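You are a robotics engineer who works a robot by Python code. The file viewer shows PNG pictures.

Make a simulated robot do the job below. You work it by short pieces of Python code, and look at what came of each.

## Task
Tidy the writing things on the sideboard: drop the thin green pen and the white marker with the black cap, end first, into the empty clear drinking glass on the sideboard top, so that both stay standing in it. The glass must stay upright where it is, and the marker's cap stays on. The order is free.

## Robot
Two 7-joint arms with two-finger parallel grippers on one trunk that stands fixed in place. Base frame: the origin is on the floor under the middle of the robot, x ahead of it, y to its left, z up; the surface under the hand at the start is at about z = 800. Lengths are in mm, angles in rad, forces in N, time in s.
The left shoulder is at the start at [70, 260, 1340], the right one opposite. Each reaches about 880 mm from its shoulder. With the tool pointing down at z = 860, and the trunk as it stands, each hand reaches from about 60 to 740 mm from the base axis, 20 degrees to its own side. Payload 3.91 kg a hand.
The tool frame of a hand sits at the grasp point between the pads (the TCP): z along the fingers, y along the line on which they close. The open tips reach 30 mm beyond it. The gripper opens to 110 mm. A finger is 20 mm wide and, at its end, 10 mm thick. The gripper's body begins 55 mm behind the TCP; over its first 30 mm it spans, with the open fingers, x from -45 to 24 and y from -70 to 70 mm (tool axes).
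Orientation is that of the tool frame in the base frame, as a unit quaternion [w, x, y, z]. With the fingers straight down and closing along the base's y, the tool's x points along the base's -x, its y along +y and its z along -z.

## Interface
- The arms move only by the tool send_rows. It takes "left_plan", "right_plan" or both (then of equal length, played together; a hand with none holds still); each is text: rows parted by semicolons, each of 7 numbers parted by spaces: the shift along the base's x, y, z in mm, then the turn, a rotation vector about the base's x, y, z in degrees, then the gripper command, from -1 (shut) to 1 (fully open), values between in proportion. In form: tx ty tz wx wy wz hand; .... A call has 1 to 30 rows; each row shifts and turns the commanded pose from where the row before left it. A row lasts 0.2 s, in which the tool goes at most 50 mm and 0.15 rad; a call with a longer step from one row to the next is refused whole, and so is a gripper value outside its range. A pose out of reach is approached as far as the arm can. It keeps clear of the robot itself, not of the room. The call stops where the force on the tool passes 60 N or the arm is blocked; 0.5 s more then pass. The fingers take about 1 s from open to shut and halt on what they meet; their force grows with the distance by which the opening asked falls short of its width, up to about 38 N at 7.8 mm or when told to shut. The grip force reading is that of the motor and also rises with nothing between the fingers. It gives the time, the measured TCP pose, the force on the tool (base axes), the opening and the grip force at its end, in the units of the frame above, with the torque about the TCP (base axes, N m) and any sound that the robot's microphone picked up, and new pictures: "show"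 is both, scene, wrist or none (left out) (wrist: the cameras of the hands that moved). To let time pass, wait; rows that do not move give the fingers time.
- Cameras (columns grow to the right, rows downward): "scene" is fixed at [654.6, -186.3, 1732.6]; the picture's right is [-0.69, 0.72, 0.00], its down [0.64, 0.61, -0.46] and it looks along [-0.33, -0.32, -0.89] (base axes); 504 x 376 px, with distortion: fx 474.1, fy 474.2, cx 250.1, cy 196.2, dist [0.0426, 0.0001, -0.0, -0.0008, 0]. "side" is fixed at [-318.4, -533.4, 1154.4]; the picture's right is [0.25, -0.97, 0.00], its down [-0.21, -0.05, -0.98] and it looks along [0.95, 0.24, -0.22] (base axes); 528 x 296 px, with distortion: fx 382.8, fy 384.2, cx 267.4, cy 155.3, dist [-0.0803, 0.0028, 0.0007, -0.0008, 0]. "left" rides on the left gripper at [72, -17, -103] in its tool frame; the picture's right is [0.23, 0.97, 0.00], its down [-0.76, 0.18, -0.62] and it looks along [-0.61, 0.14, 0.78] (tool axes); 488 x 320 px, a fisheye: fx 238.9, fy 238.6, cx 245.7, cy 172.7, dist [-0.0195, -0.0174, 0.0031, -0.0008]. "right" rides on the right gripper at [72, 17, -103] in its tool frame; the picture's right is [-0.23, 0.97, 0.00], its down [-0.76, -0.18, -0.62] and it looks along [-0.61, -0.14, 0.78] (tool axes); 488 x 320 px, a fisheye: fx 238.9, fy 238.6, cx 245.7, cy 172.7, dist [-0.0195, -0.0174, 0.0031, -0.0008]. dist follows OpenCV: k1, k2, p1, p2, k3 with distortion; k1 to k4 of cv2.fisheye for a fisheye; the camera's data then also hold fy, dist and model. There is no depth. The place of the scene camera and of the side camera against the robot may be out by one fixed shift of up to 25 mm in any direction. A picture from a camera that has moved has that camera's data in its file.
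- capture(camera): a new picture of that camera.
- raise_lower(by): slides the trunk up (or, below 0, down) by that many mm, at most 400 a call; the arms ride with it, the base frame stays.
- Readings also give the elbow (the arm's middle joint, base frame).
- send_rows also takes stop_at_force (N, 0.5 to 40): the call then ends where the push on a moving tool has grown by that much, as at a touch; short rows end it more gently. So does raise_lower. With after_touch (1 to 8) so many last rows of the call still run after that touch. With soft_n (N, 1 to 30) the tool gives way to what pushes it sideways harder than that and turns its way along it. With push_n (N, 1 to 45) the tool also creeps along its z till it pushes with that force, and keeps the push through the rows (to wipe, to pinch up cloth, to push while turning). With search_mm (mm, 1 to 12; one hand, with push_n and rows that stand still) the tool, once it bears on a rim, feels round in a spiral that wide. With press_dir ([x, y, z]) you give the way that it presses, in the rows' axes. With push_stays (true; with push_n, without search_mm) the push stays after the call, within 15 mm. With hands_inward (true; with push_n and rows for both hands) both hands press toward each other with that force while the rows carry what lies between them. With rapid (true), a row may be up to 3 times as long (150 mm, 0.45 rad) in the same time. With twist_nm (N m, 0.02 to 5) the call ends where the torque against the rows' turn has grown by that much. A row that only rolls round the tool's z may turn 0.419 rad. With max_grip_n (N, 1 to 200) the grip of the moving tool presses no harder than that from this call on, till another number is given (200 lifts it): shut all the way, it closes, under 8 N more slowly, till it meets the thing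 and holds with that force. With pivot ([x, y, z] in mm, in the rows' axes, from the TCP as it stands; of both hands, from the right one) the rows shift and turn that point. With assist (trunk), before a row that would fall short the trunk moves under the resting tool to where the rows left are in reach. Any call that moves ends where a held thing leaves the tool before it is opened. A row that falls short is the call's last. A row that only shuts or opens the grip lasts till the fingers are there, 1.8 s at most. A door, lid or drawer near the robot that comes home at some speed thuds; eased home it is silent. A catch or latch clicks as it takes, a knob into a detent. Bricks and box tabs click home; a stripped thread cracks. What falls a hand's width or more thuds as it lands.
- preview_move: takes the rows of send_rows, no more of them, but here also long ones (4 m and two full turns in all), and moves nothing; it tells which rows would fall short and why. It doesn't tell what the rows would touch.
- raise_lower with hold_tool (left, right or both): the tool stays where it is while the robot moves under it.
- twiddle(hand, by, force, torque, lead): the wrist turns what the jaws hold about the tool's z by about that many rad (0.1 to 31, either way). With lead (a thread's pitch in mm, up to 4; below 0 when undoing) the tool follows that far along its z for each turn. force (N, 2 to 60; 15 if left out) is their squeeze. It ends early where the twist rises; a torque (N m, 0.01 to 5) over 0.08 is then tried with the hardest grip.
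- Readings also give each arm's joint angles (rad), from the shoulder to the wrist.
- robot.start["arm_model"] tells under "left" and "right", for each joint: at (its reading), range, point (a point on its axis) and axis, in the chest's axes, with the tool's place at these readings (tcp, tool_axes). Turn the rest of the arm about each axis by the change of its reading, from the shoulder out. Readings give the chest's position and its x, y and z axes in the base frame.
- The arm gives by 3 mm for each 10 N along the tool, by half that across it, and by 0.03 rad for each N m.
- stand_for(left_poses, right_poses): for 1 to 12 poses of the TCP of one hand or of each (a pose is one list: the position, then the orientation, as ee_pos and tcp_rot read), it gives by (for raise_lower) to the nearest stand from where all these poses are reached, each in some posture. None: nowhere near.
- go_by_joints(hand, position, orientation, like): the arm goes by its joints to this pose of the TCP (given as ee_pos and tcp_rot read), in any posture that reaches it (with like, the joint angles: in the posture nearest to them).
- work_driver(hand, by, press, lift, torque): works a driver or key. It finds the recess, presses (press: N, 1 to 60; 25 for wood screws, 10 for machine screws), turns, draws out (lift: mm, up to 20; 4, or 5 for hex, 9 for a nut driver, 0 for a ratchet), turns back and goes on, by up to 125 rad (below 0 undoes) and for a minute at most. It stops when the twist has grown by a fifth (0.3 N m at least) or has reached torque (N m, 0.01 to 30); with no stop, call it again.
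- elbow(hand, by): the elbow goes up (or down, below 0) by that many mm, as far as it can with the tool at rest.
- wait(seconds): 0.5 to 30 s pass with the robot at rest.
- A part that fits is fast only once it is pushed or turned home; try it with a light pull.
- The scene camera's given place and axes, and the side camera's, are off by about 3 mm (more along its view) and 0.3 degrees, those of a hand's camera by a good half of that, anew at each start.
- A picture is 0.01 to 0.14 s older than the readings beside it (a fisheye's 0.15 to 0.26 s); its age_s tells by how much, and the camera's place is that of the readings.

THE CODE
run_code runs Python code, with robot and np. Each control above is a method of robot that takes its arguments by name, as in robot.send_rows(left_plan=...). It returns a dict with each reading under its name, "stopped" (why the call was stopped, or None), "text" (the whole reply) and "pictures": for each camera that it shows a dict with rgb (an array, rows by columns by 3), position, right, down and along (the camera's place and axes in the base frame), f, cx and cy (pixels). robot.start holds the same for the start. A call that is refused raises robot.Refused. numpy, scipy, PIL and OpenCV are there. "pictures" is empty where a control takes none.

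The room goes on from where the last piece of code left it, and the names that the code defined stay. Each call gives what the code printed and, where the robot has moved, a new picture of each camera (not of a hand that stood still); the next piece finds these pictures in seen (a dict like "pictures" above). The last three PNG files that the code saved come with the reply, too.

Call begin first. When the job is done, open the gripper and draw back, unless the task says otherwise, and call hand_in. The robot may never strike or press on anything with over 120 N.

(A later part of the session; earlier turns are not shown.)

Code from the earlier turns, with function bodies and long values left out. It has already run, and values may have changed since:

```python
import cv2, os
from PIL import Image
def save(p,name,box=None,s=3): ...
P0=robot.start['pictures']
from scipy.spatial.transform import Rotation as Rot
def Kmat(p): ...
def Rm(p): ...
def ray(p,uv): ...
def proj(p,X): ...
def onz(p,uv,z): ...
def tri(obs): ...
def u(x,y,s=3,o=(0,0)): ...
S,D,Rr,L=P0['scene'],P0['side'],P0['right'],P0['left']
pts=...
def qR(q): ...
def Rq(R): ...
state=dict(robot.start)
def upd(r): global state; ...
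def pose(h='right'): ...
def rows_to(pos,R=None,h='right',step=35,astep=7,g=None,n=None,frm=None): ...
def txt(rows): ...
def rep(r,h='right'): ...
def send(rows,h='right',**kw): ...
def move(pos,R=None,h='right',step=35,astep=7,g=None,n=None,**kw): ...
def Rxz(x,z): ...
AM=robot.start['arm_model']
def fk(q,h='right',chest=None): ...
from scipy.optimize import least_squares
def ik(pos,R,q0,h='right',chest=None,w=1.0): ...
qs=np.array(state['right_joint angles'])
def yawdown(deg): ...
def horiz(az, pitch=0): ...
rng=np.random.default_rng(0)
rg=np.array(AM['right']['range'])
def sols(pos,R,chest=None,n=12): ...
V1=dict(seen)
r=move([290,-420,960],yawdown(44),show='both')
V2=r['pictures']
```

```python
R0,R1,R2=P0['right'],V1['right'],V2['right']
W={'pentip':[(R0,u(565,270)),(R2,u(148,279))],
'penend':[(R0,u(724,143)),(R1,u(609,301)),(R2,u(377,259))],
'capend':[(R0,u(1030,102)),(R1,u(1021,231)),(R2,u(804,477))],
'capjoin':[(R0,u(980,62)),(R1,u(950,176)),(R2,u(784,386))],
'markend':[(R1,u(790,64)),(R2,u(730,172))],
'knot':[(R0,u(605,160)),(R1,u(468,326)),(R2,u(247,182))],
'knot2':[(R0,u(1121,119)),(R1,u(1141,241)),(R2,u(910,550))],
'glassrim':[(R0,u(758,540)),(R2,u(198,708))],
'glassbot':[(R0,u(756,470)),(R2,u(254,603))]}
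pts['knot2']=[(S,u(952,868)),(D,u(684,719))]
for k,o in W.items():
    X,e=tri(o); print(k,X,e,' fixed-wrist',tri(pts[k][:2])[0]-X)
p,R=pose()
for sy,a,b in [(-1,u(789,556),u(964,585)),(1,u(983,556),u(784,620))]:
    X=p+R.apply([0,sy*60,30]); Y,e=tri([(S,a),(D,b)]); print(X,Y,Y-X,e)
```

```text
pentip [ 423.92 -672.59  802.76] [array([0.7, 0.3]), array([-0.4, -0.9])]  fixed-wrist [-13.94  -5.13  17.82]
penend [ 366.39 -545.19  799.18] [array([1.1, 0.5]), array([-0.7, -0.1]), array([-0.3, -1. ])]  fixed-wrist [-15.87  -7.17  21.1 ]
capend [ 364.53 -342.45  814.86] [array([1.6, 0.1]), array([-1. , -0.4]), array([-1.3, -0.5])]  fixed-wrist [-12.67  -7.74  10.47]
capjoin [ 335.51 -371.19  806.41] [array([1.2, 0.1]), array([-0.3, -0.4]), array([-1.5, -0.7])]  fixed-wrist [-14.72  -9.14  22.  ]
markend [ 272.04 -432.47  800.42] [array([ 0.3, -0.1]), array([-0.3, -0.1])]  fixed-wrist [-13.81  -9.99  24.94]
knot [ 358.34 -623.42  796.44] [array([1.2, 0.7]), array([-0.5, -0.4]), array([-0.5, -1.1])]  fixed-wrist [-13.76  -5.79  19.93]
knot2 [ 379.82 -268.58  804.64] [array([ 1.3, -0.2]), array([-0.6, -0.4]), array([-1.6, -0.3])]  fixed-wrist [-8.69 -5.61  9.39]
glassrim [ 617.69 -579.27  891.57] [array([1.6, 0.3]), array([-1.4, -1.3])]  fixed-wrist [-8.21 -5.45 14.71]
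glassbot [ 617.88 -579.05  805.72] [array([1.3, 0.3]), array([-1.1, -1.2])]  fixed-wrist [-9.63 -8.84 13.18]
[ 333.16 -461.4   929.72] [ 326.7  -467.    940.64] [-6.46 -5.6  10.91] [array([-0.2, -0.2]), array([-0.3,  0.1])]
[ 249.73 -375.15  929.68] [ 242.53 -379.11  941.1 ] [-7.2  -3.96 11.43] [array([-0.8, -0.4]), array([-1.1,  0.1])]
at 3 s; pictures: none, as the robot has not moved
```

```python
# bundle adjustment. each obs: (kind, picture, uv)
FIX=[]  # known 3D points
p2,Rt2=pose()
for sy,a,b in [(-1,u(789,556),u(964,585)),(1,u(983,556),u(784,620))]:
    X=p2+Rt2.apply([0,sy*60,30]); FIX+=[(X,S,a),(X,D,b)]
p0_=np.array(robot.start['right_ee_pos']);Rt0=qR(robot.start['right_tcp_rot'])
FIX+=[(p0_+Rt0.apply([0,60,30]),S,u(717,380)),(p0_+Rt0.apply([0,60,30]),D,u(1011,217)),(p0_+Rt0.apply([0,-60,30]),D,u(1230,220))]
pl=np.array(robot.start['left_ee_pos']);Rl=qR(robot.start['left_tcp_rot'])
FIX+=[(pl+Rl.apply([0,-60,30]),S,u(1184,944)),(pl+Rl.apply([0,-60,30]),D,u(549,168))]
for X3,uv in [([10,-55,30],u(487,427)),([-10,-55,30],u(518,490)),([10,55,30],u(993,323)),([-10,55,30],u(997,398))]:
    FIX.append((p2+Rt2.apply(X3),R2,uv))
OBS={k:[o for o in pts.get(k,[]) if o[0] is S or o[0] is D]+W.get(k,[]) for k in W}
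def kind(p): return 'w' if p['model']=='fisheye' else ('s' if abs(p['f']-474.1)<1 else 'd')
CAL=np.zeros(21)
def cor(p,c=None):
    c=CAL if c is None else c
    k=kind(p); q=dict(p); M=Rm(p)
    if k=='w': t=M@c[0:3]; w=c[3:6]
    elif k=='s': t=c[6:9]+c[18:21]; w=c[9:12]
    else: t=c[12:15]+c[18:21]; w=c[15:18]
    M=M@Rot.from_rotvec(np.radians(w)).as_matrix()
    q['position']=p['position']+t; q['right'],q['down'],q['along']=M.T; return q
def BA():
    global CAL
    keys=list(OBS); X0=np.concatenate([tri(OBS[k])[0] for k in keys])
    sig=np.r_[[1.5]*3,[.2]*3,[3]*3,[.3]*3,[3]*3,[.3]*3,[15]*3]
    def f(x):
        c=x[:21];res=[c/sig]
        for i,k in enumerate(keys):
            for p,uv in OBS[k]: res.append((proj(cor(p,c),x[21+3*i:24+3*i])[0]-uv)/(1.2 if 'glass' in k else .6))
        for X,p,uv in FIX: res.append((proj(cor(p,c),X)[0]-uv)/.8)
        return np.concatenate(res)
    s=least_squares(f,np.r_[CAL,X0],loss='soft_l1'); CAL=s.x[:21]
    print('cal',CAL,'rms',np.sqrt(np.mean(s.fun**2)))
    return {k:s.x[21+3*i:24+3*i] for i,k in enumerate(keys)}
PT=BA()
for k,v in PT.items(): print(k,v)
for X,p,uv in FIX: print(kind(p),proj(cor(p),X)[0]-uv)
for m,q in sols([285,-418,835],yawdown(44),n=14): print(round(m,2),q,fk(q)[2][3])
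```

```text
cal [-1.88 -1.66 -0.41  0.11  0.13  0.22 -4.41 -0.73  1.19 -0.77 -0.21 -0.17
  5.32  0.9  -1.56 -0.24 -0.15  0.15  3.4   3.89 -7.76] rms 1.039420007335258
pentip [ 420.16 -670.8   805.15]
penend [ 361.69 -544.15  805.38]
capend [ 363.15 -342.02  812.91]
capjoin [ 331.31 -373.61  814.02]
markend [ 268.81 -434.65  811.28]
knot [ 354.74 -621.26  800.9 ]
knot2 [ 379.8  -265.93  800.65]
glassrim [ 618.03 -579.1   889.19]
glassbot [ 618.37 -580.45  802.78]
s [-0.22 -2.13]
d [ 0.11 -0.46]
s [-1.74 -2.32]
d [0.31 0.07]
s [ 0.07 -0.12]
d [ 0.45 -0.  ]
d [-0.35 -0.45]
s [ 0.83 -0.5 ]
d [-0.58  0.64]
w [ 1.61 -0.83]
w [2.4  1.36]
w [-1.08 -1.06]
w [-0.91  1.17]
0.28 [ 1.21 -0.12  2.16  2.03  1.14 -0.6   2.06] [ 418.34 -239.4  1186.79]
0.27 [ 1.29 -0.06  2.29  2.03  1.   -0.57  2.03] [ 428.97 -262.06 1212.52]
0.18 [ 1.34  0.    2.39  2.04  0.9  -0.55  2.  ] [ 434.17 -281.39 1230.7 ]
0.12 [-0.2  -0.01  0.47  2.06  0.27 -1.89 -1.48] [  21.52 -269.72  961.11]
0.05 [-0.25  0.38 -0.06  2.03  1.15 -1.96 -1.73] [  13.2  -398.05  988.5 ]
0.04 [ 0.07  1.03 -0.52  2.   -1.43 -0.67  1.35] [ 112.21 -575.66 1130.8 ]
0.03 [ 1.42  1.04 -2.54  2.05 -0.55 -0.5   1.57] [ 271.11 -577.37 1281.71]
0.03 [ 1.01 -0.22  1.86  2.    1.44 -0.67  2.13] [ 383.34 -205.66 1129.35]
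0.03 [ 1.01 -0.22  1.86  2.    1.44 -0.67  2.13] [ 383.34 -205.67 1129.35]
0.03 [ 1.01 -0.22  1.86  2.    1.44 -0.67  2.13] [ 383.34 -205.67 1129.35]
at 3 s; pictures: none, as the robot has not moved
```

```python
r=upd(robot.elbow(hand='right',by=-170)); rep(r)
def gw(w): return w/55.-1
r=move([288.1,-415.7,870],yawdown(44.4),g=gw(50),step=20,show='both')
V3=r['pictures']; V3['side']=robot.capture(camera='side')['pictures']['side']
def mark(p,Xs,name,s=3,box=None,col=(255,0,0)):
    im=cv2.resize(np.ascontiguousarray(p['rgb']),None,fx=s,fy=s,interpolation=cv2.INTER_CUBIC)
    for uv in proj(cor(p),Xs):
        cv2.circle(im,(int(round((uv[0]+.5)*s-.5)),int(round((uv[1]+.5)*s-.5))),2,col,-1)
    if box: im=im[box[1]*s:box[3]*s,box[0]*s:box[2]*s]
    Image.fromarray(im).save(name)
p,R=pose()
Xs=[PT['markend'],PT['capend'],PT['capjoin'],[p[0],p[1],811]]
mark(V3['right'],Xs,'a.png');mark(V3['side'],Xs,'b.png',6,(200,140,400,296))
```

```text
stop None t 4.2 pos [291.3, -419.3, 959.6] q [0.003, -0.375, 0.927, 0.002] F [-0.5, 0.1, -1.2] w 110.1 gf 0.2 
   j [-1.159, 2.077, 0.312, 2.337, -0.724, -0.401, 1.761] elb [255.0, -585.1, 1390.4] chest [-0.2, -0.3, 1343.2]
stop None t 5.6 pos [290.3, -419.8, 941.9] q [0.0, -0.374, 0.927, 0.002] F [-0.8, 0.0, 0.5] w 50.1 gf 0.0 
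   j [-1.176, 2.293, 0.052, 2.293, -0.375, -0.419, 1.742] elb [315.5, -540.7, 1412.1] chest [0.6, -0.8, 1343.4]
   >> right hand out of reach, approached as far as the arm can: row 2 (row 2: joint 1 at its end (1 is at the shoulder); short by 17.0 mm and 0.0 rad)
at 6 s; pictures: scene, right, side, a.png, b.png
```

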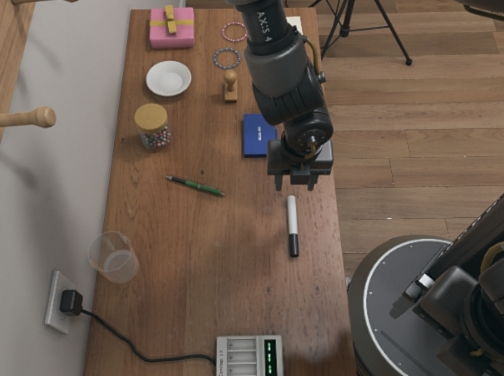

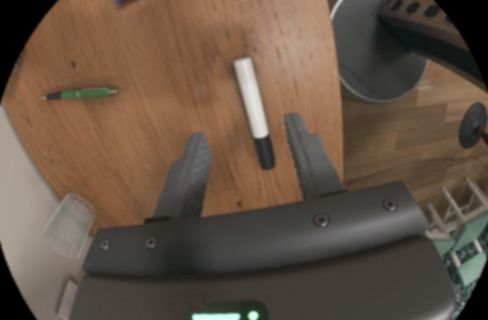

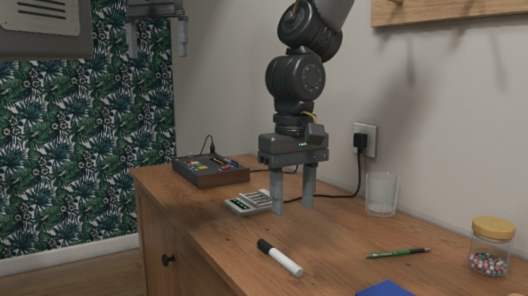

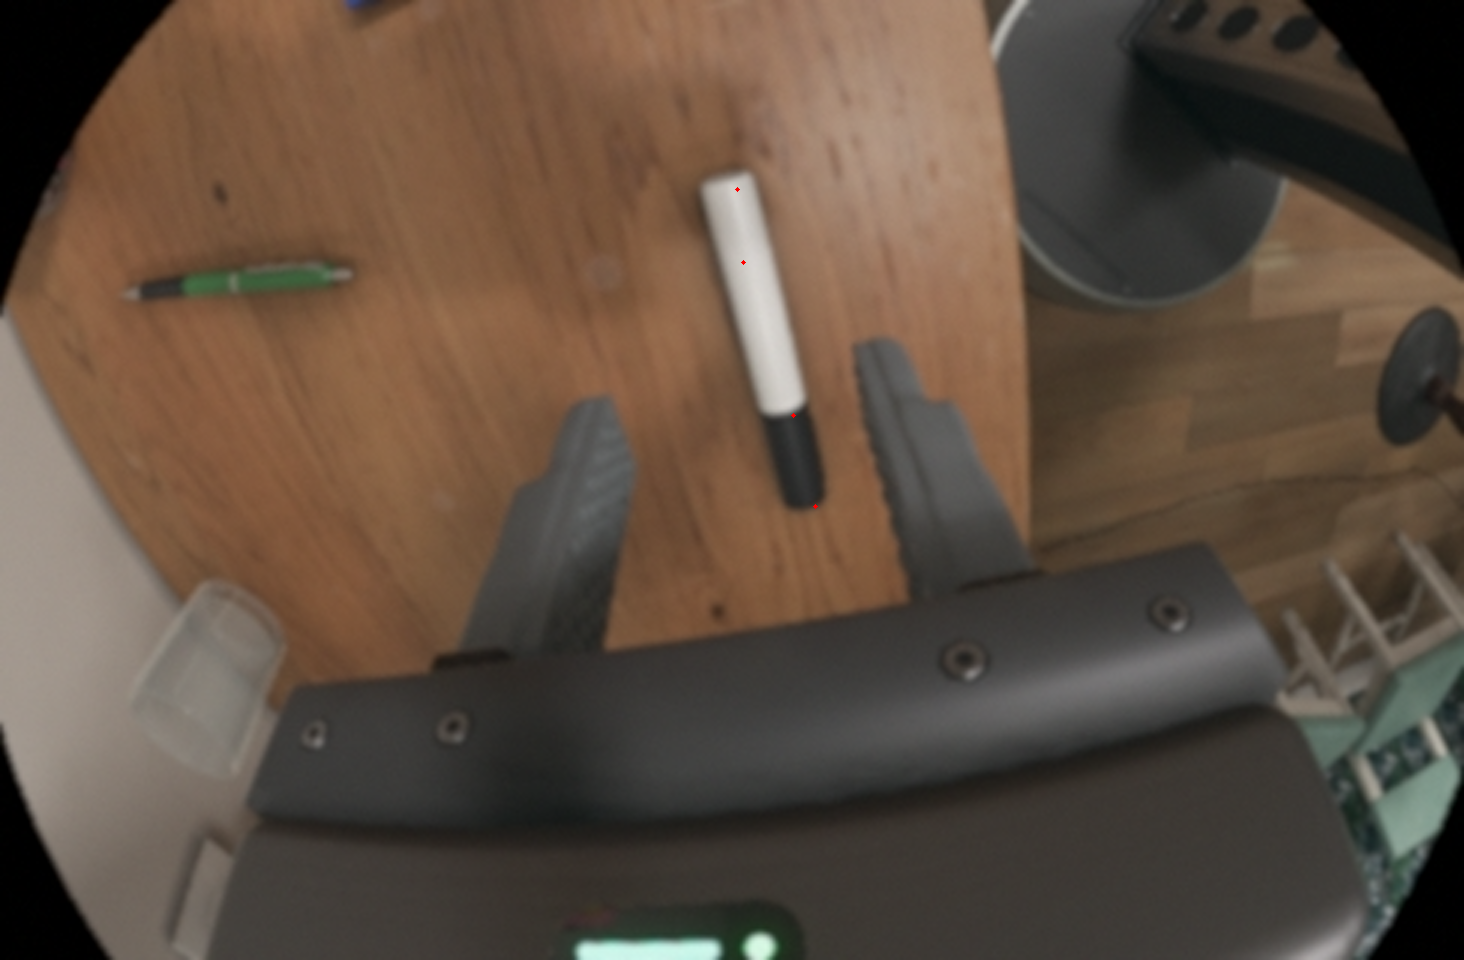

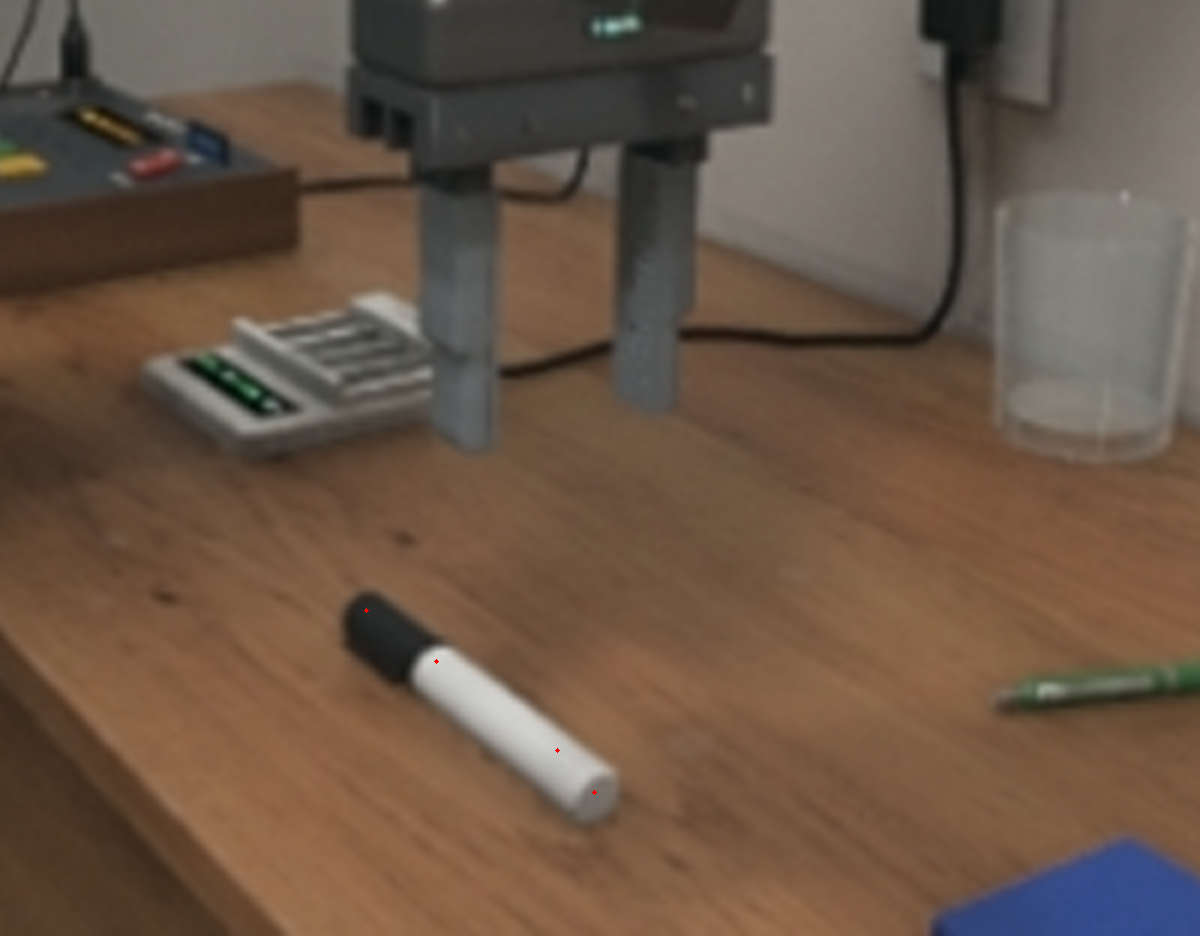

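```python
def ikm(pos,R,q0,chest=None,h='right'):
    # IK that keeps away from limits
    mid=rg.mean(1);half=(rg[:,1]-rg[:,0])/2
    def f(q):
        p,R_,_=fk(q,h,chest); return np.r_[p-pos,300*(R_*R.inv()).as_rotvec(),3*((q-mid)/half)**4]
    s=least_squares(f,np.clip(q0,rg[:,0]+.04,rg[:,1]-.04),bounds=(rg[:,0]+.03,rg[:,1]-.03),max_nfev=150); q=s.x
    return q,np.linalg.norm(s.fun[:6]),np.min(np.minimum(q-rg[:,0],rg[:,1]-q))
G=np.array([618,-579.5])
def inspos(az,z): return np.array([G[0]-23*np.cos(np.radians(az)),G[1]-23*np.sin(np.radians(az)),z])
for cz in (1400,1340,1270,1200):
    c=[0,0,cz]; print('chest',cz)
    for name,pos,R,q0 in [('marker',[288,-416,834],yawdown(44),[.5,1.05,-1.2,2,-1.2,-.6,1.4]),('markerhi',[288,-416,980],yawdown(44),[.5,1.05,-1.2,2,-1.2,-.6,1.4]),('pen',[373,-568,832],yawdown(-65),[.5,1.05,-1.2,1.5,-1.2,-.6,2.6])]+[('ins%d z%d'%(az,z),inspos(az,z),horiz(az),[.4,.7,-.8,1.3,.8,-.5,-2.2]) for az in (-45,-30) for z in (915,1020)]:
        q,e,m=ikm(np.array(pos),R,np.array(q0),c); print('  ',name,q,round(e,1),round(m,2),fk(q,chest=c)[2][3])
```

```text
chest 1400
   marker [ 0.53  1.1  -1.4   1.83 -0.86 -0.58  1.27] 0.0 0.61 [ 175.24 -583.59 1232.45]
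   markerhi [ 1.2   1.27 -1.84  2.26 -1.13 -0.47  1.7 ] 0.0 0.26 [ 197.43 -612.41 1341.39]
   pen [ 0.3   1.   -0.62  1.2  -1.12 -0.41  2.5 ] 0.0 0.34 [ 159.45 -567.98 1197.49]
   ins-45 z915 [ 0.6   0.49 -1.66  0.53  1.   -0.87 -1.55] 0.0 0.47 [ 264.63 -412.33 1112.27]
   ins-45 z1020 [ 0.37  0.6  -0.8   1.19  1.14 -0.54 -2.46] 0.0 0.33 [ 206.53 -454.85 1104.59]
   ins-30 z915 [ 0.38  0.52 -0.95  0.67  0.96 -0.14 -1.96] 0.0 0.51 [ 213.9  -427.24 1091.44]
   ins-30 z1020 [ 0.35  0.81 -0.98  1.28  0.99 -0.46 -2.18] 0.0 0.48 [ 181.34 -515.57 1142.81]
chest 1340
   marker [ 0.77  1.19 -1.57  2.02 -0.97 -0.56  1.45] 0.0 0.49 [ 187.8  -599.27 1218.02]
   markerhi [ 1.56  1.3  -2.03  2.4  -1.24 -0.35  1.84] 0.1 0.11 [ 197.09 -617.05 1324.44]
   pen [ 0.46  1.17 -0.88  1.42 -1.14 -0.3   2.75] 0.0 0.25 [ 163.01 -598.88 1197.26]
   ins-45 z915 [ 0.4   0.54 -0.88  0.96  1.12 -0.48 -2.29] 0.0 0.35 [ 219.34 -432.66 1037.07]
   ins-45 z1020 [ 0.36  0.67 -0.74  1.41  1.17 -0.63 -2.64] 0.1 0.3 [ 200.76 -477.5  1058.11]
   ins-30 z915 [ 0.35  0.71 -0.98  1.08  0.98 -0.35 -2.1 ] 0.0 0.48 [ 189.58 -486.46 1060.21]
   ins-30 z1020 [ 0.38  0.92 -0.99  1.49  1.   -0.59 -2.26] 0.0 0.47 [ 176.94 -546.11 1115.13]
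chest 1270
   marker [ 1.11  1.26 -1.78  2.22 -1.1  -0.49  1.66] 0.0 0.3 [ 196.49 -610.62 1199.78]
   markerhi [ 2.21  1.25 -2.54  2.48 -1.2  -0.14  1.92] 8.7 0.03 [ 194.78 -612.96 1331.2 ]
   pen [ 0.83  1.32 -1.27  1.62 -1.16 -0.19  2.94] 0.1 0.06 [ 166.34 -619.08 1194.81]
   ins-45 z915 [ 0.36  0.63 -0.77  1.29  1.15 -0.58 -2.54] 0.0 0.32 [ 202.9  -465.15  979.96]
   ins-45 z1020 [ 0.39  0.73 -0.68  1.61  1.21 -0.75 -2.82] 0.1 0.18 [ 205.09 -496.35 1005.9 ]
   ins-30 z915 [ 0.35  0.86 -0.98  1.38  1.   -0.52 -2.22] 0.0 0.47 [ 178.75 -529.17 1025.91]
   ins-30 z1020 [ 0.46  1.05 -1.03  1.69  1.   -0.74 -2.3 ] 0.0 0.46 [ 178.47 -574.99 1088.68]
chest 1200
   marker [ 1.52  1.3  -2.01  2.39 -1.23 -0.36  1.83] 0.1 0.13 [ 197.42 -616.72 1180.17]
   markerhi [-0.46  2.54 -0.29  2.48 -0.37  0.03  1.81] 16.4 0.03 [ 231.51 -482.45 1461.74]
   pen [ 0.65  1.36 -0.82  1.72 -1.44 -0.18  2.97] 4.5 0.03 [ 148.43 -624.88 1132.2 ]
   ins-45 z915 [ 0.37  0.7  -0.71  1.52  1.19 -0.69 -2.73] 0.1 0.27 [ 201.58 -487.8   926.77]
   ins-45 z1020 [ 0.51  0.81 -0.74  1.75  1.31 -0.91 -2.97] 0.3 0.03 [ 223.84 -519.54  970.17]
   ins-30 z915 [ 0.41  0.99 -1.    1.6   1.   -0.67 -2.29] 0.0 0.46 [ 176.91 -561.22  995.8 ]
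   ins-30 z1020 [ 0.67  1.18 -1.19  1.83  0.98 -0.9  -2.27] 0.0 0.49 [ 184.57 -599.08 1074.46]
at 6 s; pictures: none, as the robot has not moved
```

```python
def simpath(qa,qb,n=11,extra=None):
    for t in np.linspace(0,1,n):
        q=qa+(qb-qa)*t; p,R,J=fk(q); wl=lambda X:(X[0]-X[1])/2**.5
        s='%.1f tcp %s z %s elbow %s wall(tcp,elb,wr) %.0f %.0f %.0f'%(t,p.round(),R.as_matrix()[:,2],J[3].round(),wl(p),wl(J[3]),wl(J[4]))
        if extra is not None: s+=' end %s'%(p+R.apply(extra)).round()
        print(s)
qa,e=ik(np.array([310,-440,1000]),yawdown(44),np.array(state['right_joint angles'])); print(qa,e)
for q0 in ([1.3,1.3,-1.9,2.2,-1.1,-.4,1.8],[.2,1.4,-.7,2.2,-1.3,-.4,1.6]):
    qb,e=ik(np.array([310,-440,980]),yawdown(44),np.array(q0)); print(qb,e)
    simpath(qa,qb)
```

```text
[-0.89  2.3  -0.07  2.32 -0.44 -0.25  1.74] 0.002187152494988563
[ 1.43  1.34 -1.85  2.29 -1.27 -0.29  1.71] 0.0014111132543814324
0.0 tcp [ 310. -440. 1000.] z [ 0. -0. -1.] elbow [ 285. -545. 1476.] wall(tcp,elb,wr) 530 586 549
0.1 tcp [ 298. -496. 1024.] z [ 0.04 -0.08 -1.  ] elbow [ 228. -571. 1496.] wall(tcp,elb,wr) 562 564 559
0.2 tcp [ 276. -532. 1035.] z [ 0.06 -0.12 -0.99] elbow [ 172. -593. 1497.] wall(tcp,elb,wr) 571 541 559
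0.3 tcp [ 253. -548. 1032.] z [ 0.06 -0.11 -0.99] elbow [ 124. -610. 1481.] wall(tcp,elb,wr) 566 519 554
0.4 tcp [ 235. -546. 1019.] z [ 0.05 -0.07 -1.  ] elbow [  89. -624. 1451.] wall(tcp,elb,wr) 552 504 549
0.5 tcp [ 227. -530. 1000.] z [ 0.04 -0.02 -1.  ] elbow [  70. -634. 1414.] wall(tcp,elb,wr) 536 497 544
0.6 tcp [ 230. -506.  982.] z [ 0.03  0.04 -1.  ] elbow [  68. -639. 1376.] wall(tcp,elb,wr) 521 500 542
0.7 tcp [ 242. -480.  969.] z [ 0.02  0.08 -1.  ] elbow [  82. -640. 1343.] wall(tcp,elb,wr) 511 510 543
0.8 tcp [ 261. -457.  963.] z [ 0.01  0.1  -1.  ] elbow [ 109. -637. 1320.] wall(tcp,elb,wr) 508 528 546
0.9 tcp [ 284. -443.  967.] z [-0.    0.07 -1.  ] elbow [ 145. -631. 1311.] wall(tcp,elb,wr) 514 549 550
1.0 tcp [ 310. -440.  980.] z [ 0. -0. -1.] elbow [ 183. -622. 1319.] wall(tcp,elb,wr) 530 569 553
[ 0.93  1.34 -1.24  2.29 -1.44 -0.3   1.71] 0.029324917254550515
0.0 tcp [ 310. -440. 1000.] z [ 0. -0. -1.] elbow [ 285. -545. 1476.] wall(tcp,elb,wr) 530 586 549
0.1 tcp [ 302. -486. 1019.] z [ 0.03 -0.07 -1.  ] elbow [ 236. -570. 1489.] wall(tcp,elb,wr) 557 570 558
0.2 tcp [ 286. -517. 1029.] z [ 0.04 -0.11 -0.99] elbow [ 189. -591. 1488.] wall(tcp,elb,wr) 568 552 560
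0.3 tcp [ 268. -535. 1030.] z [ 0.04 -0.11 -0.99] elbow [ 148. -608. 1474.] wall(tcp,elb,wr) 568 535 558
0.4 tcp [ 253. -539. 1022.] z [ 0.04 -0.1  -0.99] elbow [ 115. -622. 1450.] wall(tcp,elb,wr) 560 521 556
0.5 tcp [ 245. -533. 1010.] z [ 0.03 -0.07 -1.  ] elbow [  93. -632. 1418.] wall(tcp,elb,wr) 550 513 553
0.6 tcp [ 244. -518.  996.] z [ 0.02 -0.03 -1.  ] elbow [  85. -638. 1383.] wall(tcp,elb,wr) 538 511 551
0.7 tcp [ 251. -498.  983.] z [ 0.01  0.01 -1.  ] elbow [  90. -640. 1348.] wall(tcp,elb,wr) 529 516 551
0.8 tcp [ 265. -476.  976.] z [-0.    0.03 -1.  ] elbow [ 107. -638. 1318.] wall(tcp,elb,wr) 524 526 552
0.9 tcp [ 285. -456.  974.] z [-0.01  0.03 -1.  ] elbow [ 134. -632. 1295.] wall(tcp,elb,wr) 524 542 553
1.0 tcp [ 310. -440.  980.] z [ 0.  0. -1.] elbow [ 169. -622. 1283.] wall(tcp,elb,wr) 530 560 553
at 6 s; pictures: none, as the robot has not moved
```

```python
r=move([310,-440,1000],yawdown(44),show='none')
r=upd(robot.go_by_joints(hand='right',position=[310,-440,980],orientation=Rq(yawdown(44)),like=[1.43,1.34,-1.85,2.29,-1.27,-0.29,1.71])); rep(r)
print(robot.preview_move(right_plan=txt(rows_to([288.1,-415.7,833],yawdown(44.4))))['text'])
```

```text
stop None t 6.8 pos [311.8, -437.7, 999.5] q [0.002, -0.374, 0.927, -0.001] F [0.5, 0.5, -0.1] w 50.1 gf 0.0 
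   j [-0.899, 2.285, -0.044, 2.325, -0.464, -0.26, 1.744] elb [280.7, -545.2, 1471.0] chest [0.5, -0.6, 1343.4]
stop None t 11.6 pos [311.4, -440.4, 979.1] q [0.0, -0.375, 0.927, 0.0] F [0.1, 0.1, -0.6] w 50.1 gf 0.0 
   j [1.372, 1.344, -1.785, 2.281, -1.283, -0.295, 1.702] elb [181.2, -624.6, 1315.6] chest [1.7, -0.1, 1346.2]
every row is in reach
at 12 s; pictures: scene, right, side
```

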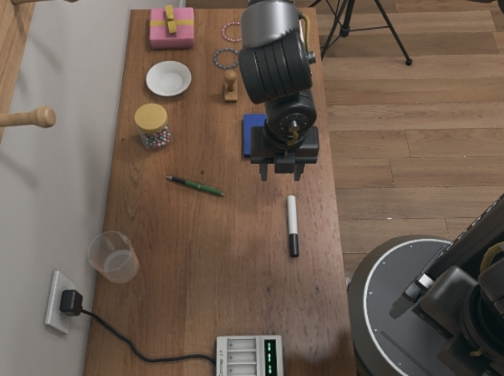

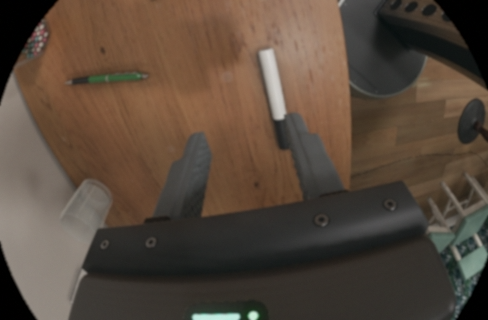

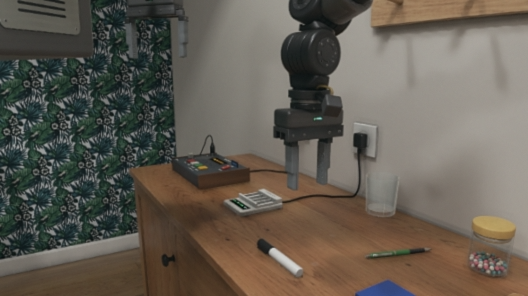

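```python
r=move([288.1,-415.7,862],yawdown(44.4),step=20,show='none')
def snap(c='right'):
    return robot.capture(camera=c)['pictures'][c]
r=upd(robot.wait(seconds=0.5)); rep(r)
w=snap(); sd=snap('side')
p,R=pose()
Xs=[PT['markend'],PT['capend'],PT['capjoin'],[p[0],p[1],811]]+[p+R.apply([a,b,30]) for a in (-10,10) for b in (-25,25)]
mark(w,Xs,'a.png');mark(sd,Xs,'b.png',6,(200,140,400,296))
V4=w
```

```text
stop None t 13.5 pos [286.6, -414.5, 865.0] q [-0.001, -0.378, 0.926, 0.0] F [0.3, 0.5, 0.0] w 50.1 gf 0.0 
   j [1.049, 1.203, -1.864, 2.101, -0.942, -0.532, 1.55] elb [209.9, -600.4, 1256.5] chest [1.5, 0.0, 1346.3]
stop None t 14.0 pos [286.7, -414.8, 864.7] q [0.0, -0.378, 0.926, 0.0] F [-0.7, 0.5, 0.6] w 50.1 gf 0.1 
   j [1.047, 1.203, -1.864, 2.1, -0.939, -0.531, 1.546] elb [204.5, -601.3, 1254.6] chest [1.5, 0.0, 1346.2]
at 14 s; pictures: scene, right, side, a.png, b.png
```

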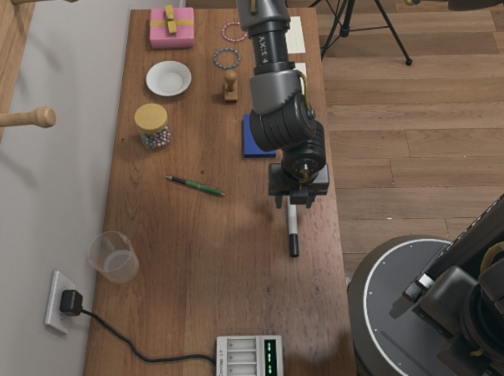

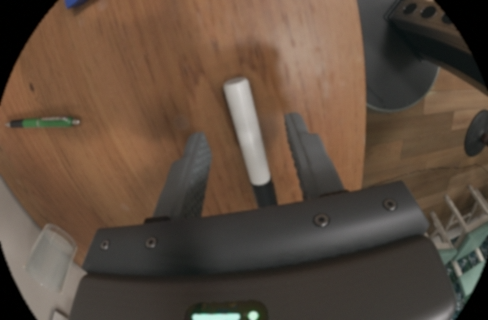

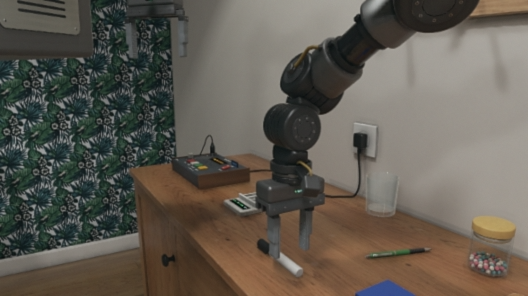

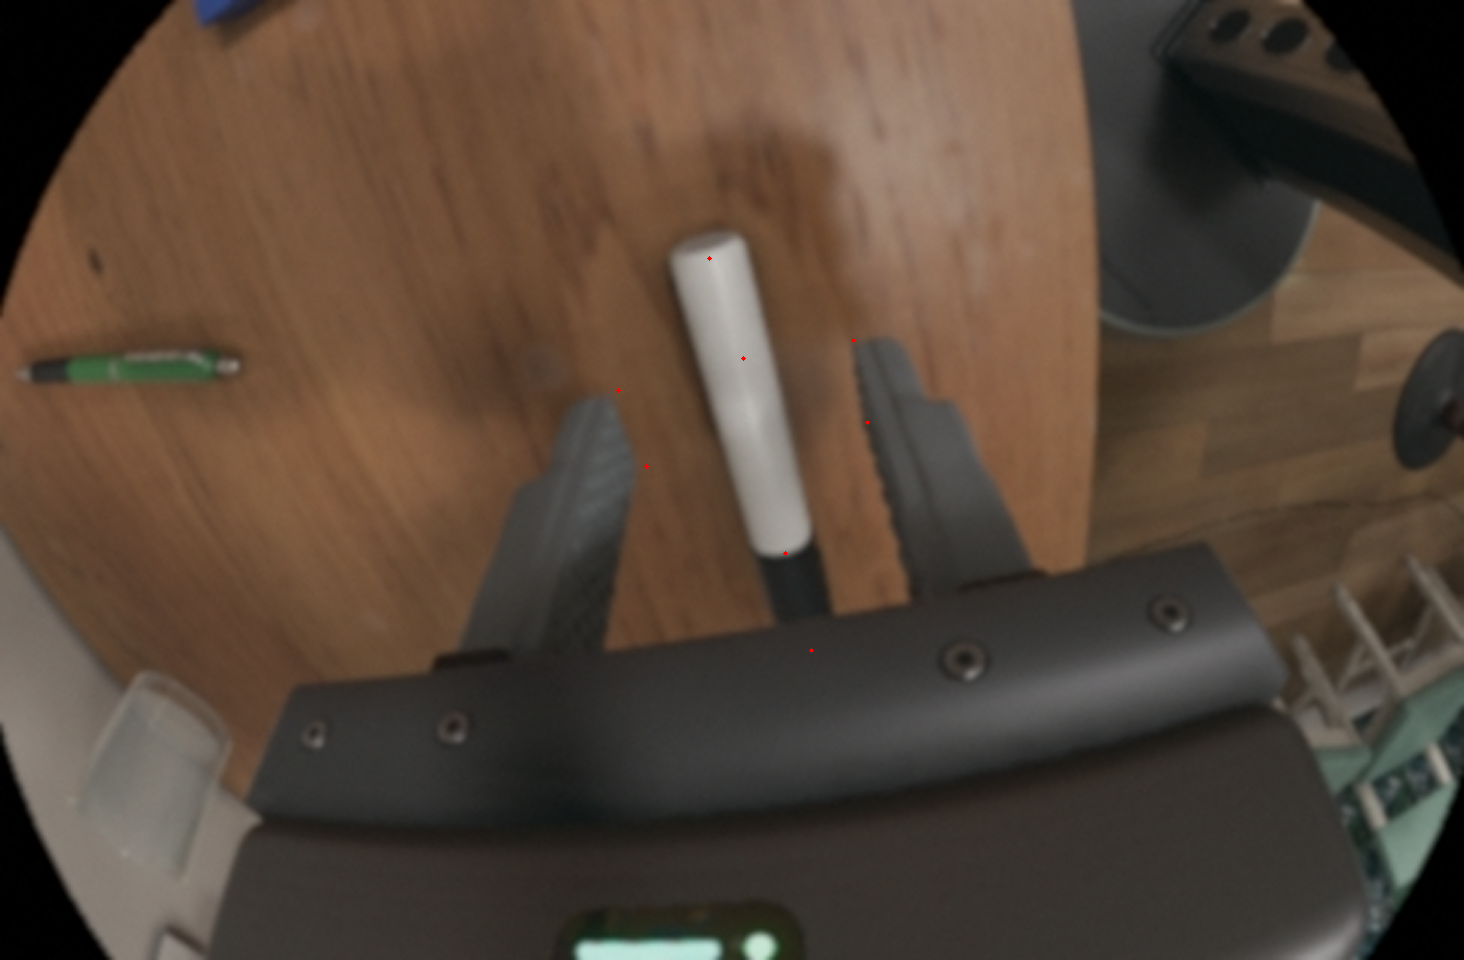

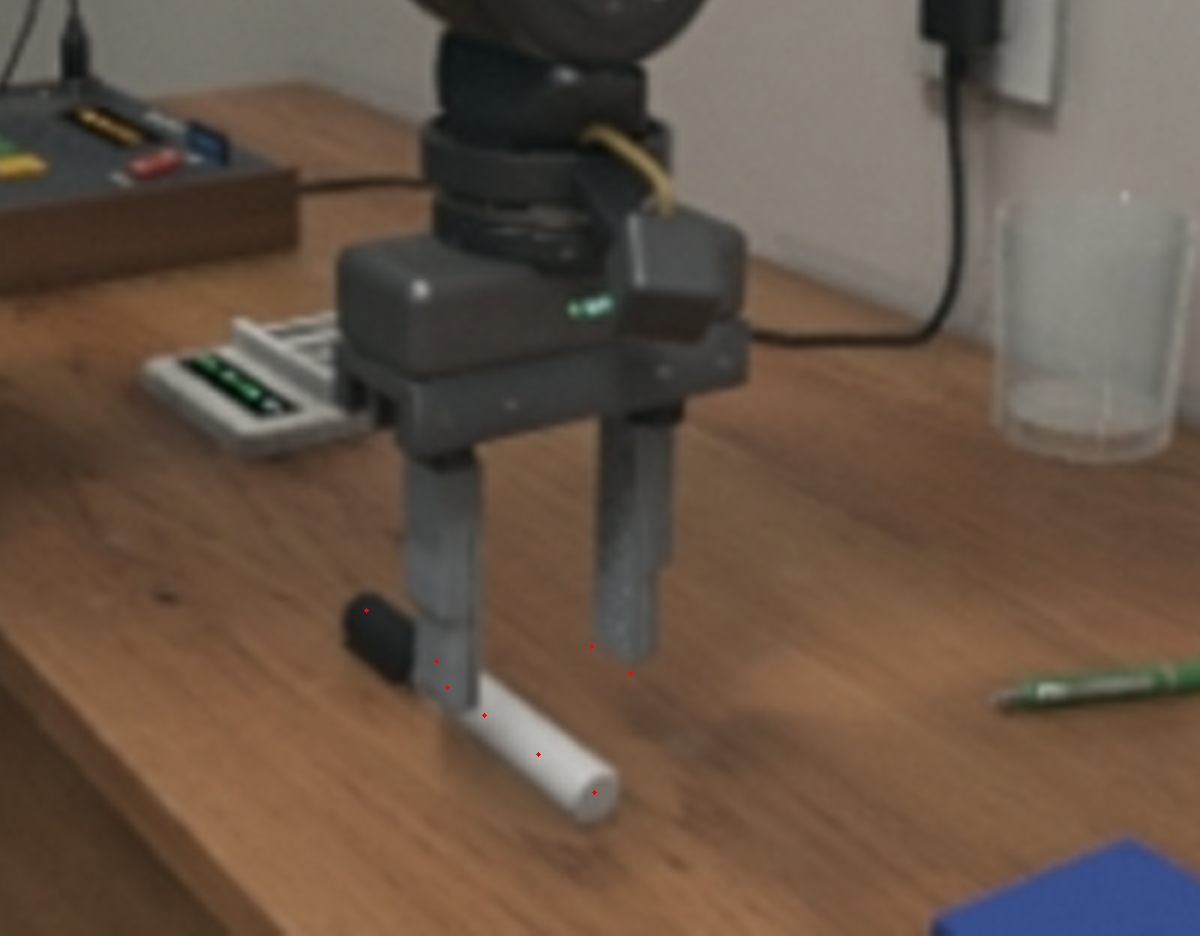

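```python
r=move([287.5,-416.0,842],step=12,show='none')
r=send([[0,0,-1.5,0,0,0,gw(50)]]*13,stop_at_force=3,show='none')
r=upd(robot.wait(seconds=0.5)); rep(r)
```

```text
stop None t 14.9 pos [287.6, -414.9, 839.9] q [0.0, -0.378, 0.926, 0.0] F [-0.8, -0.3, 0.3] w 50.1 gf 0.0 
   j [1.005, 1.168, -1.897, 2.03, -0.85, -0.541, 1.489] elb [214.2, -595.4, 1242.3] chest [0.2, -1.2, 1346.2]
stop stopped in row 9 (right hand): the force on the tool changed by as much as was asked; the commanded pose now lies on the row's line, as far along as the tool got t 17.2 pos [287.9, -416.5, 830.7] q [0.0, -0.378, 0.926, 0.0] F [0.2, 0.6, 0.4] w 50.1 gf 0.0 
   j [0.983, 1.157, -1.897, 1.997, -0.819, -0.538, 1.463] elb [212.8, -594.2, 1239.6] chest [-0.1, -1.3, 1346.2]
stop None t 17.7 pos [288.0, -416.5, 830.7] q [0.0, -0.378, 0.926, 0.0] F [-0.2, 0.3, 0.1] w 50.1 gf 0.2 
   j [0.983, 1.157, -1.897, 1.997, -0.819, -0.538, 1.463] elb [212.8, -594.2, 1239.6] chest [-0.1, -1.3, 1346.2]
at 18 s; pictures: scene, right, side
```

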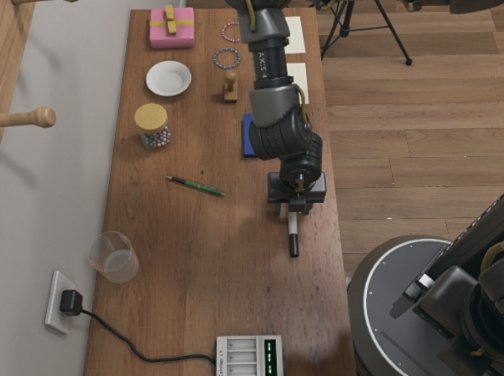

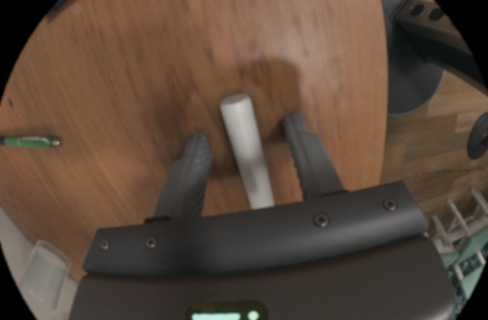

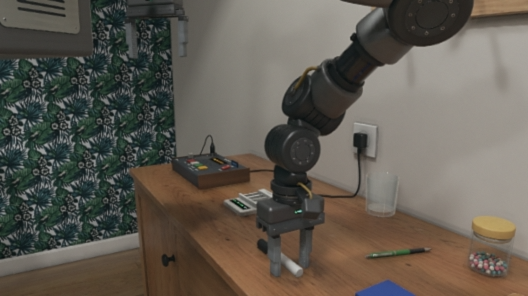

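```python
r=send([[0,0,1,0,0,0,gw(50)],[0,0,0,0,0,0,gw(28)],[0,0,0,0,0,0,gw(28)]],show='none')
r=send([[0,0,0,0,0,0,-1]]*4,max_grip_n=25,show='none')
pg,Rg=pose()
r=send([[0,0,5,0,0,0,-1]]*2+[[0,0,12,0,0,0,-1]]*4+[[0,0,0,0,0,0,-1]],show='none')
w=snap(); sd=snap('side')
save(w,'a.png');save(sd,'b.png',(200,140,400,296),6)
```

```text
stop None t 18.6 pos [288.2, -416.8, 831.2] q [0.0, -0.378, 0.926, 0.0] F [-0.2, -0.6, 0.8] w 27.8 gf 0.1 
   j [0.984, 1.159, -1.895, 1.998, -0.822, -0.536, 1.463] elb [213.0, -597.5, 1239.3] chest [0.1, -1.4, 1346.2]
stop None t 20.4 pos [288.1, -417.2, 831.1] q [0.0, -0.378, 0.926, 0.0] F [-0.5, 0.1, 0.2] w 16.4 gf 22.8 
   j [0.984, 1.159, -1.895, 1.998, -0.822, -0.536, 1.463] elb [213.0, -597.5, 1239.3] chest [0.1, -1.4, 1346.2]
stop None t 22.0 pos [287.2, -417.7, 888.7] q [0.0, -0.378, 0.926, 0.0] F [-0.4, 0.0, 0.0] w 16.4 gf 23.3 
   j [1.094, 1.237, -1.847, 2.162, -1.011, -0.513, 1.593] elb [200.3, -609.3, 1267.8] chest [0.0, -1.3, 1346.2]
at 22 s; pictures: scene, right, side, a.png, b.png
```

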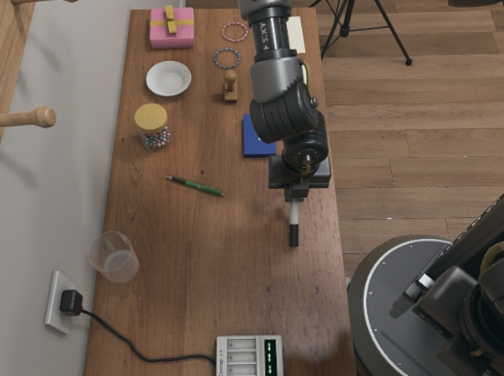

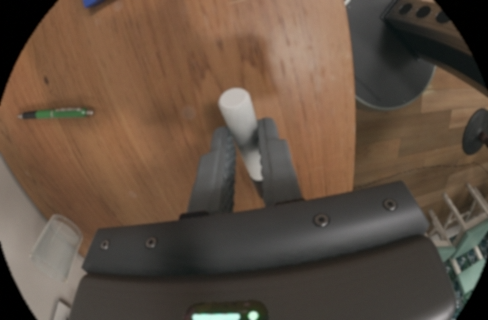

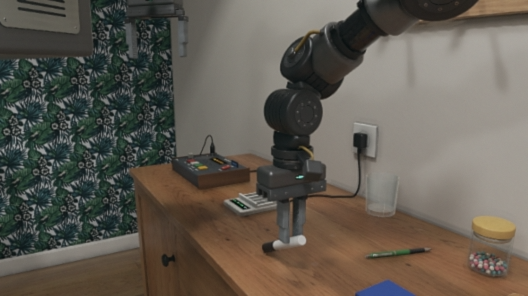

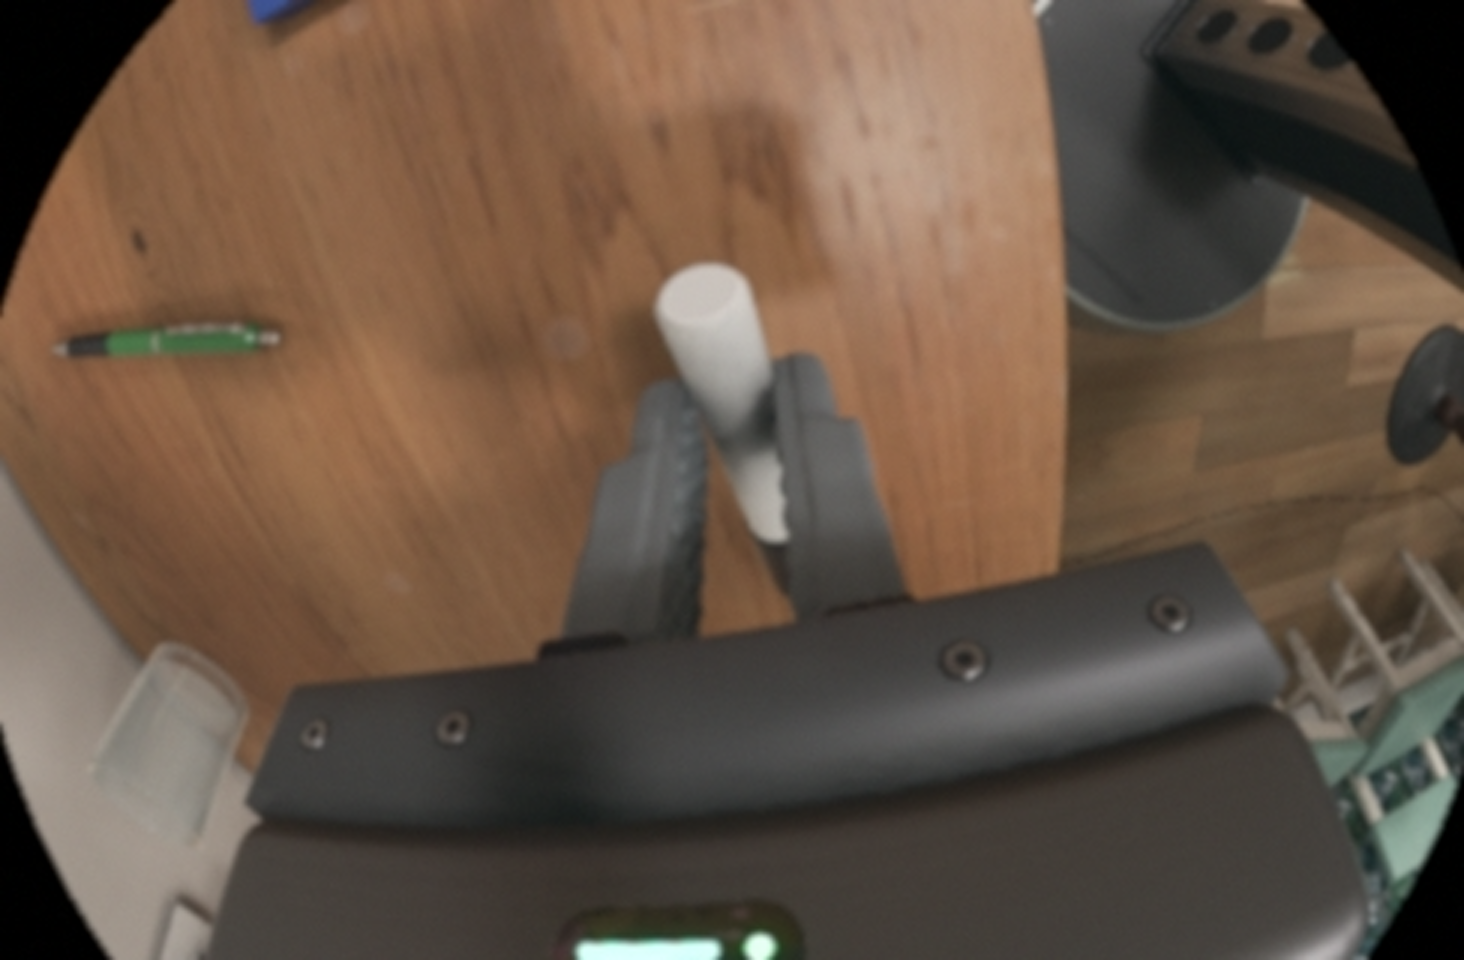

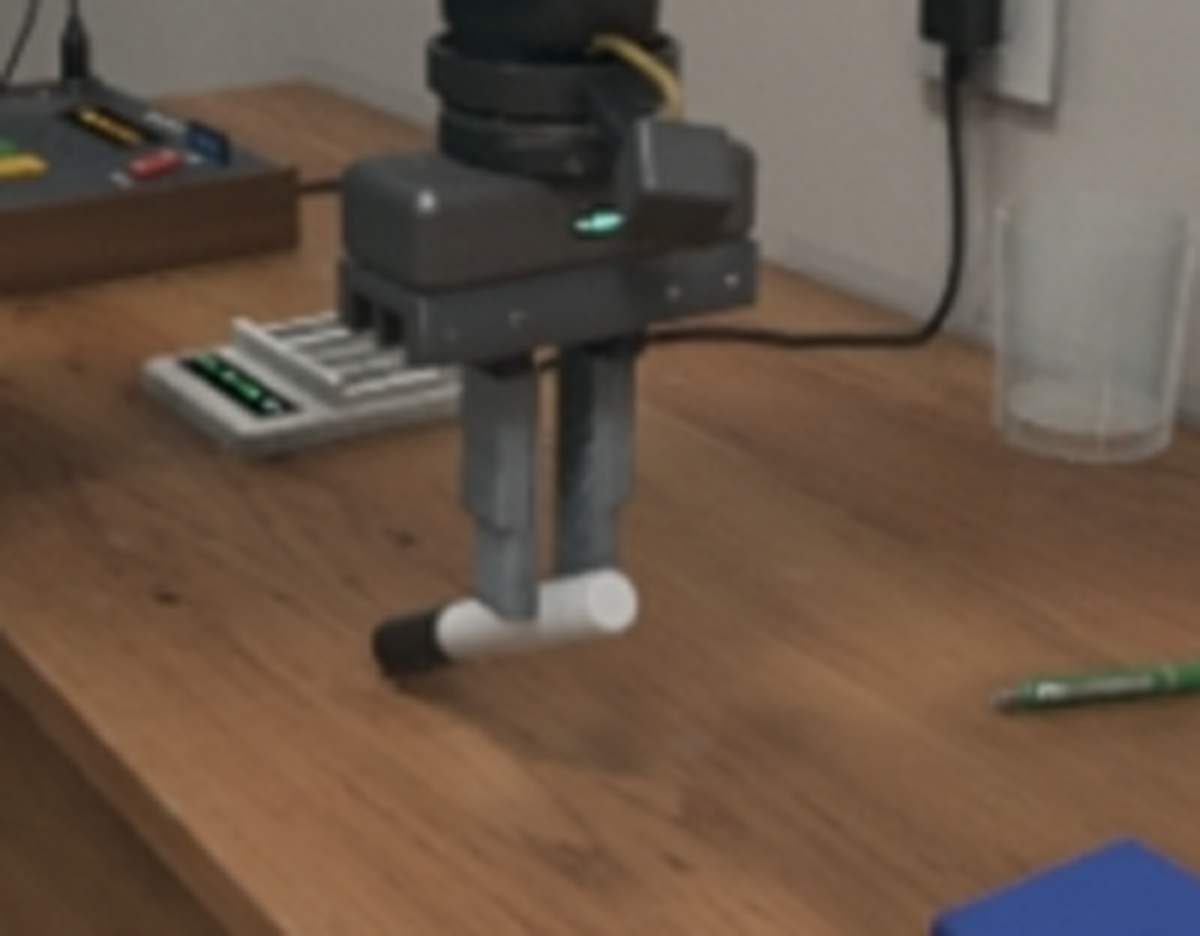

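```python
sc=snap('scene')
save(sc,'a.png',(250,160,350,270),9)
p,R=pose()
Xe,e=tri([(cor(w),u(703,293)),(cor(sd),u(612,601,6,(200,140)))]); print(Xe,e,R.inv().apply(Xe-p))
for z in (809,812,816,820): 
    X=onz(cor(sd),u(397,648,6,(200,140)),z); print(z,X,np.linalg.norm(X-Xe),R.inv().apply(X-p))
```

```text
[ 264.63 -438.89  872.18] [array([-0.3, -0.1]), array([-0.1, -0. ])] [30.95  0.66 16.52]
809 [ 346.76 -356.8   809.  ] 132.19675647706057 [-85.17   1.82  79.7 ]
812 [ 340.9  -358.33  812.  ] 126.20729776446592 [-79.91   4.83  76.7 ]
816 [ 333.09 -360.38  816.  ] 118.35040188320897 [-72.89   8.83  72.7 ]
820 [ 325.28 -362.42  820.  ] 110.66975457997636 [-65.88  12.84  68.7 ]
at 22 s; pictures: a.png
```

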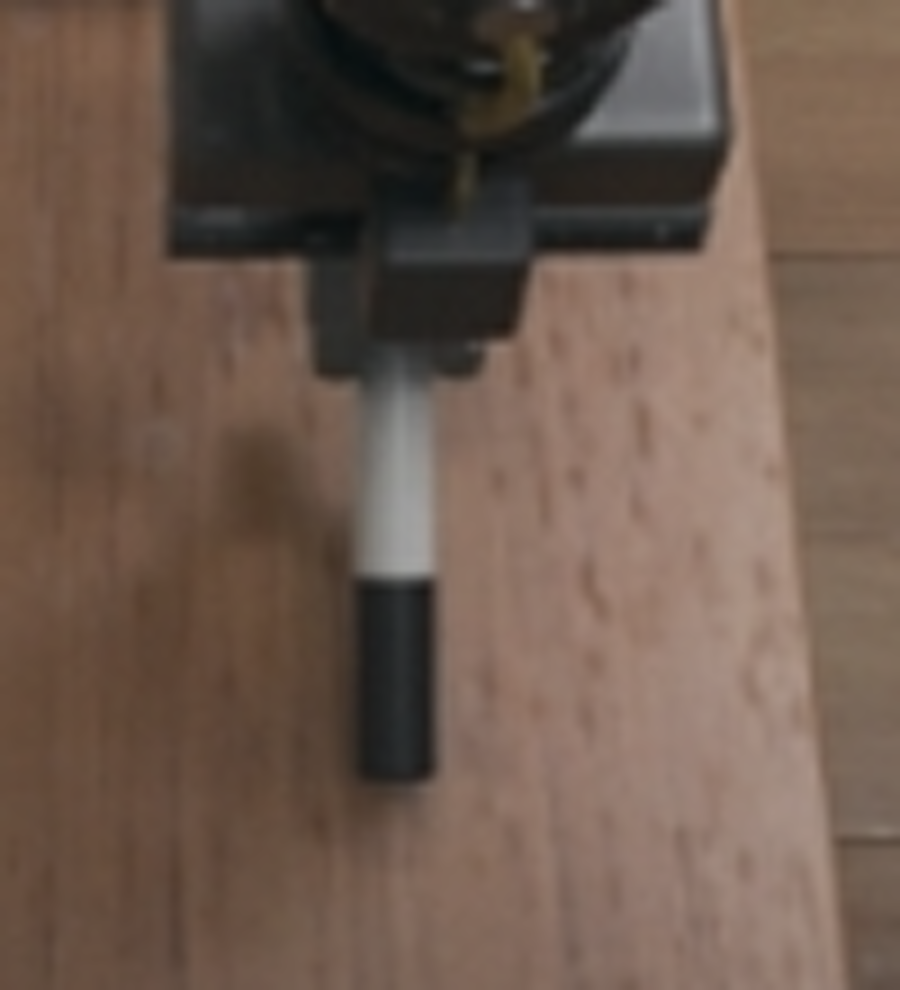

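```python
d=np.array([.714,.70]); rows=[]; h0=52.3; Lp=108.
hs=np.linspace(h0,0,14); xs=np.sqrt(Lp**2-hs**2)
for i in range(13): rows.append([*(-d*(xs[i+1]-xs[i])),hs[i+1]-hs[i],0,0,0,-1])
r=send(rows,stop_at_force=4,show='none')
w=snap(); sd=snap('side')
save(w,'a.png');save(sd,'b.png',(200,140,400,296),6)
```

```text
stop stopped in row 13 (right hand): the force on the tool changed by as much as was asked; the commanded pose now lies on the row's line, as far along as the tool got t 25.6 pos [278.5, -426.2, 839.1] q [0.001, -0.378, 0.926, 0.003] F [-0.4, 0.2, -0.4] w 16.4 gf 22.8 
   j [0.962, 1.211, -1.862, 2.032, -0.822, -0.536, 1.433] elb [198.7, -604.6, 1245.1] chest [-0.1, -1.3, 1346.2]
at 26 s; pictures: scene, right, side, a.png, b.png
```

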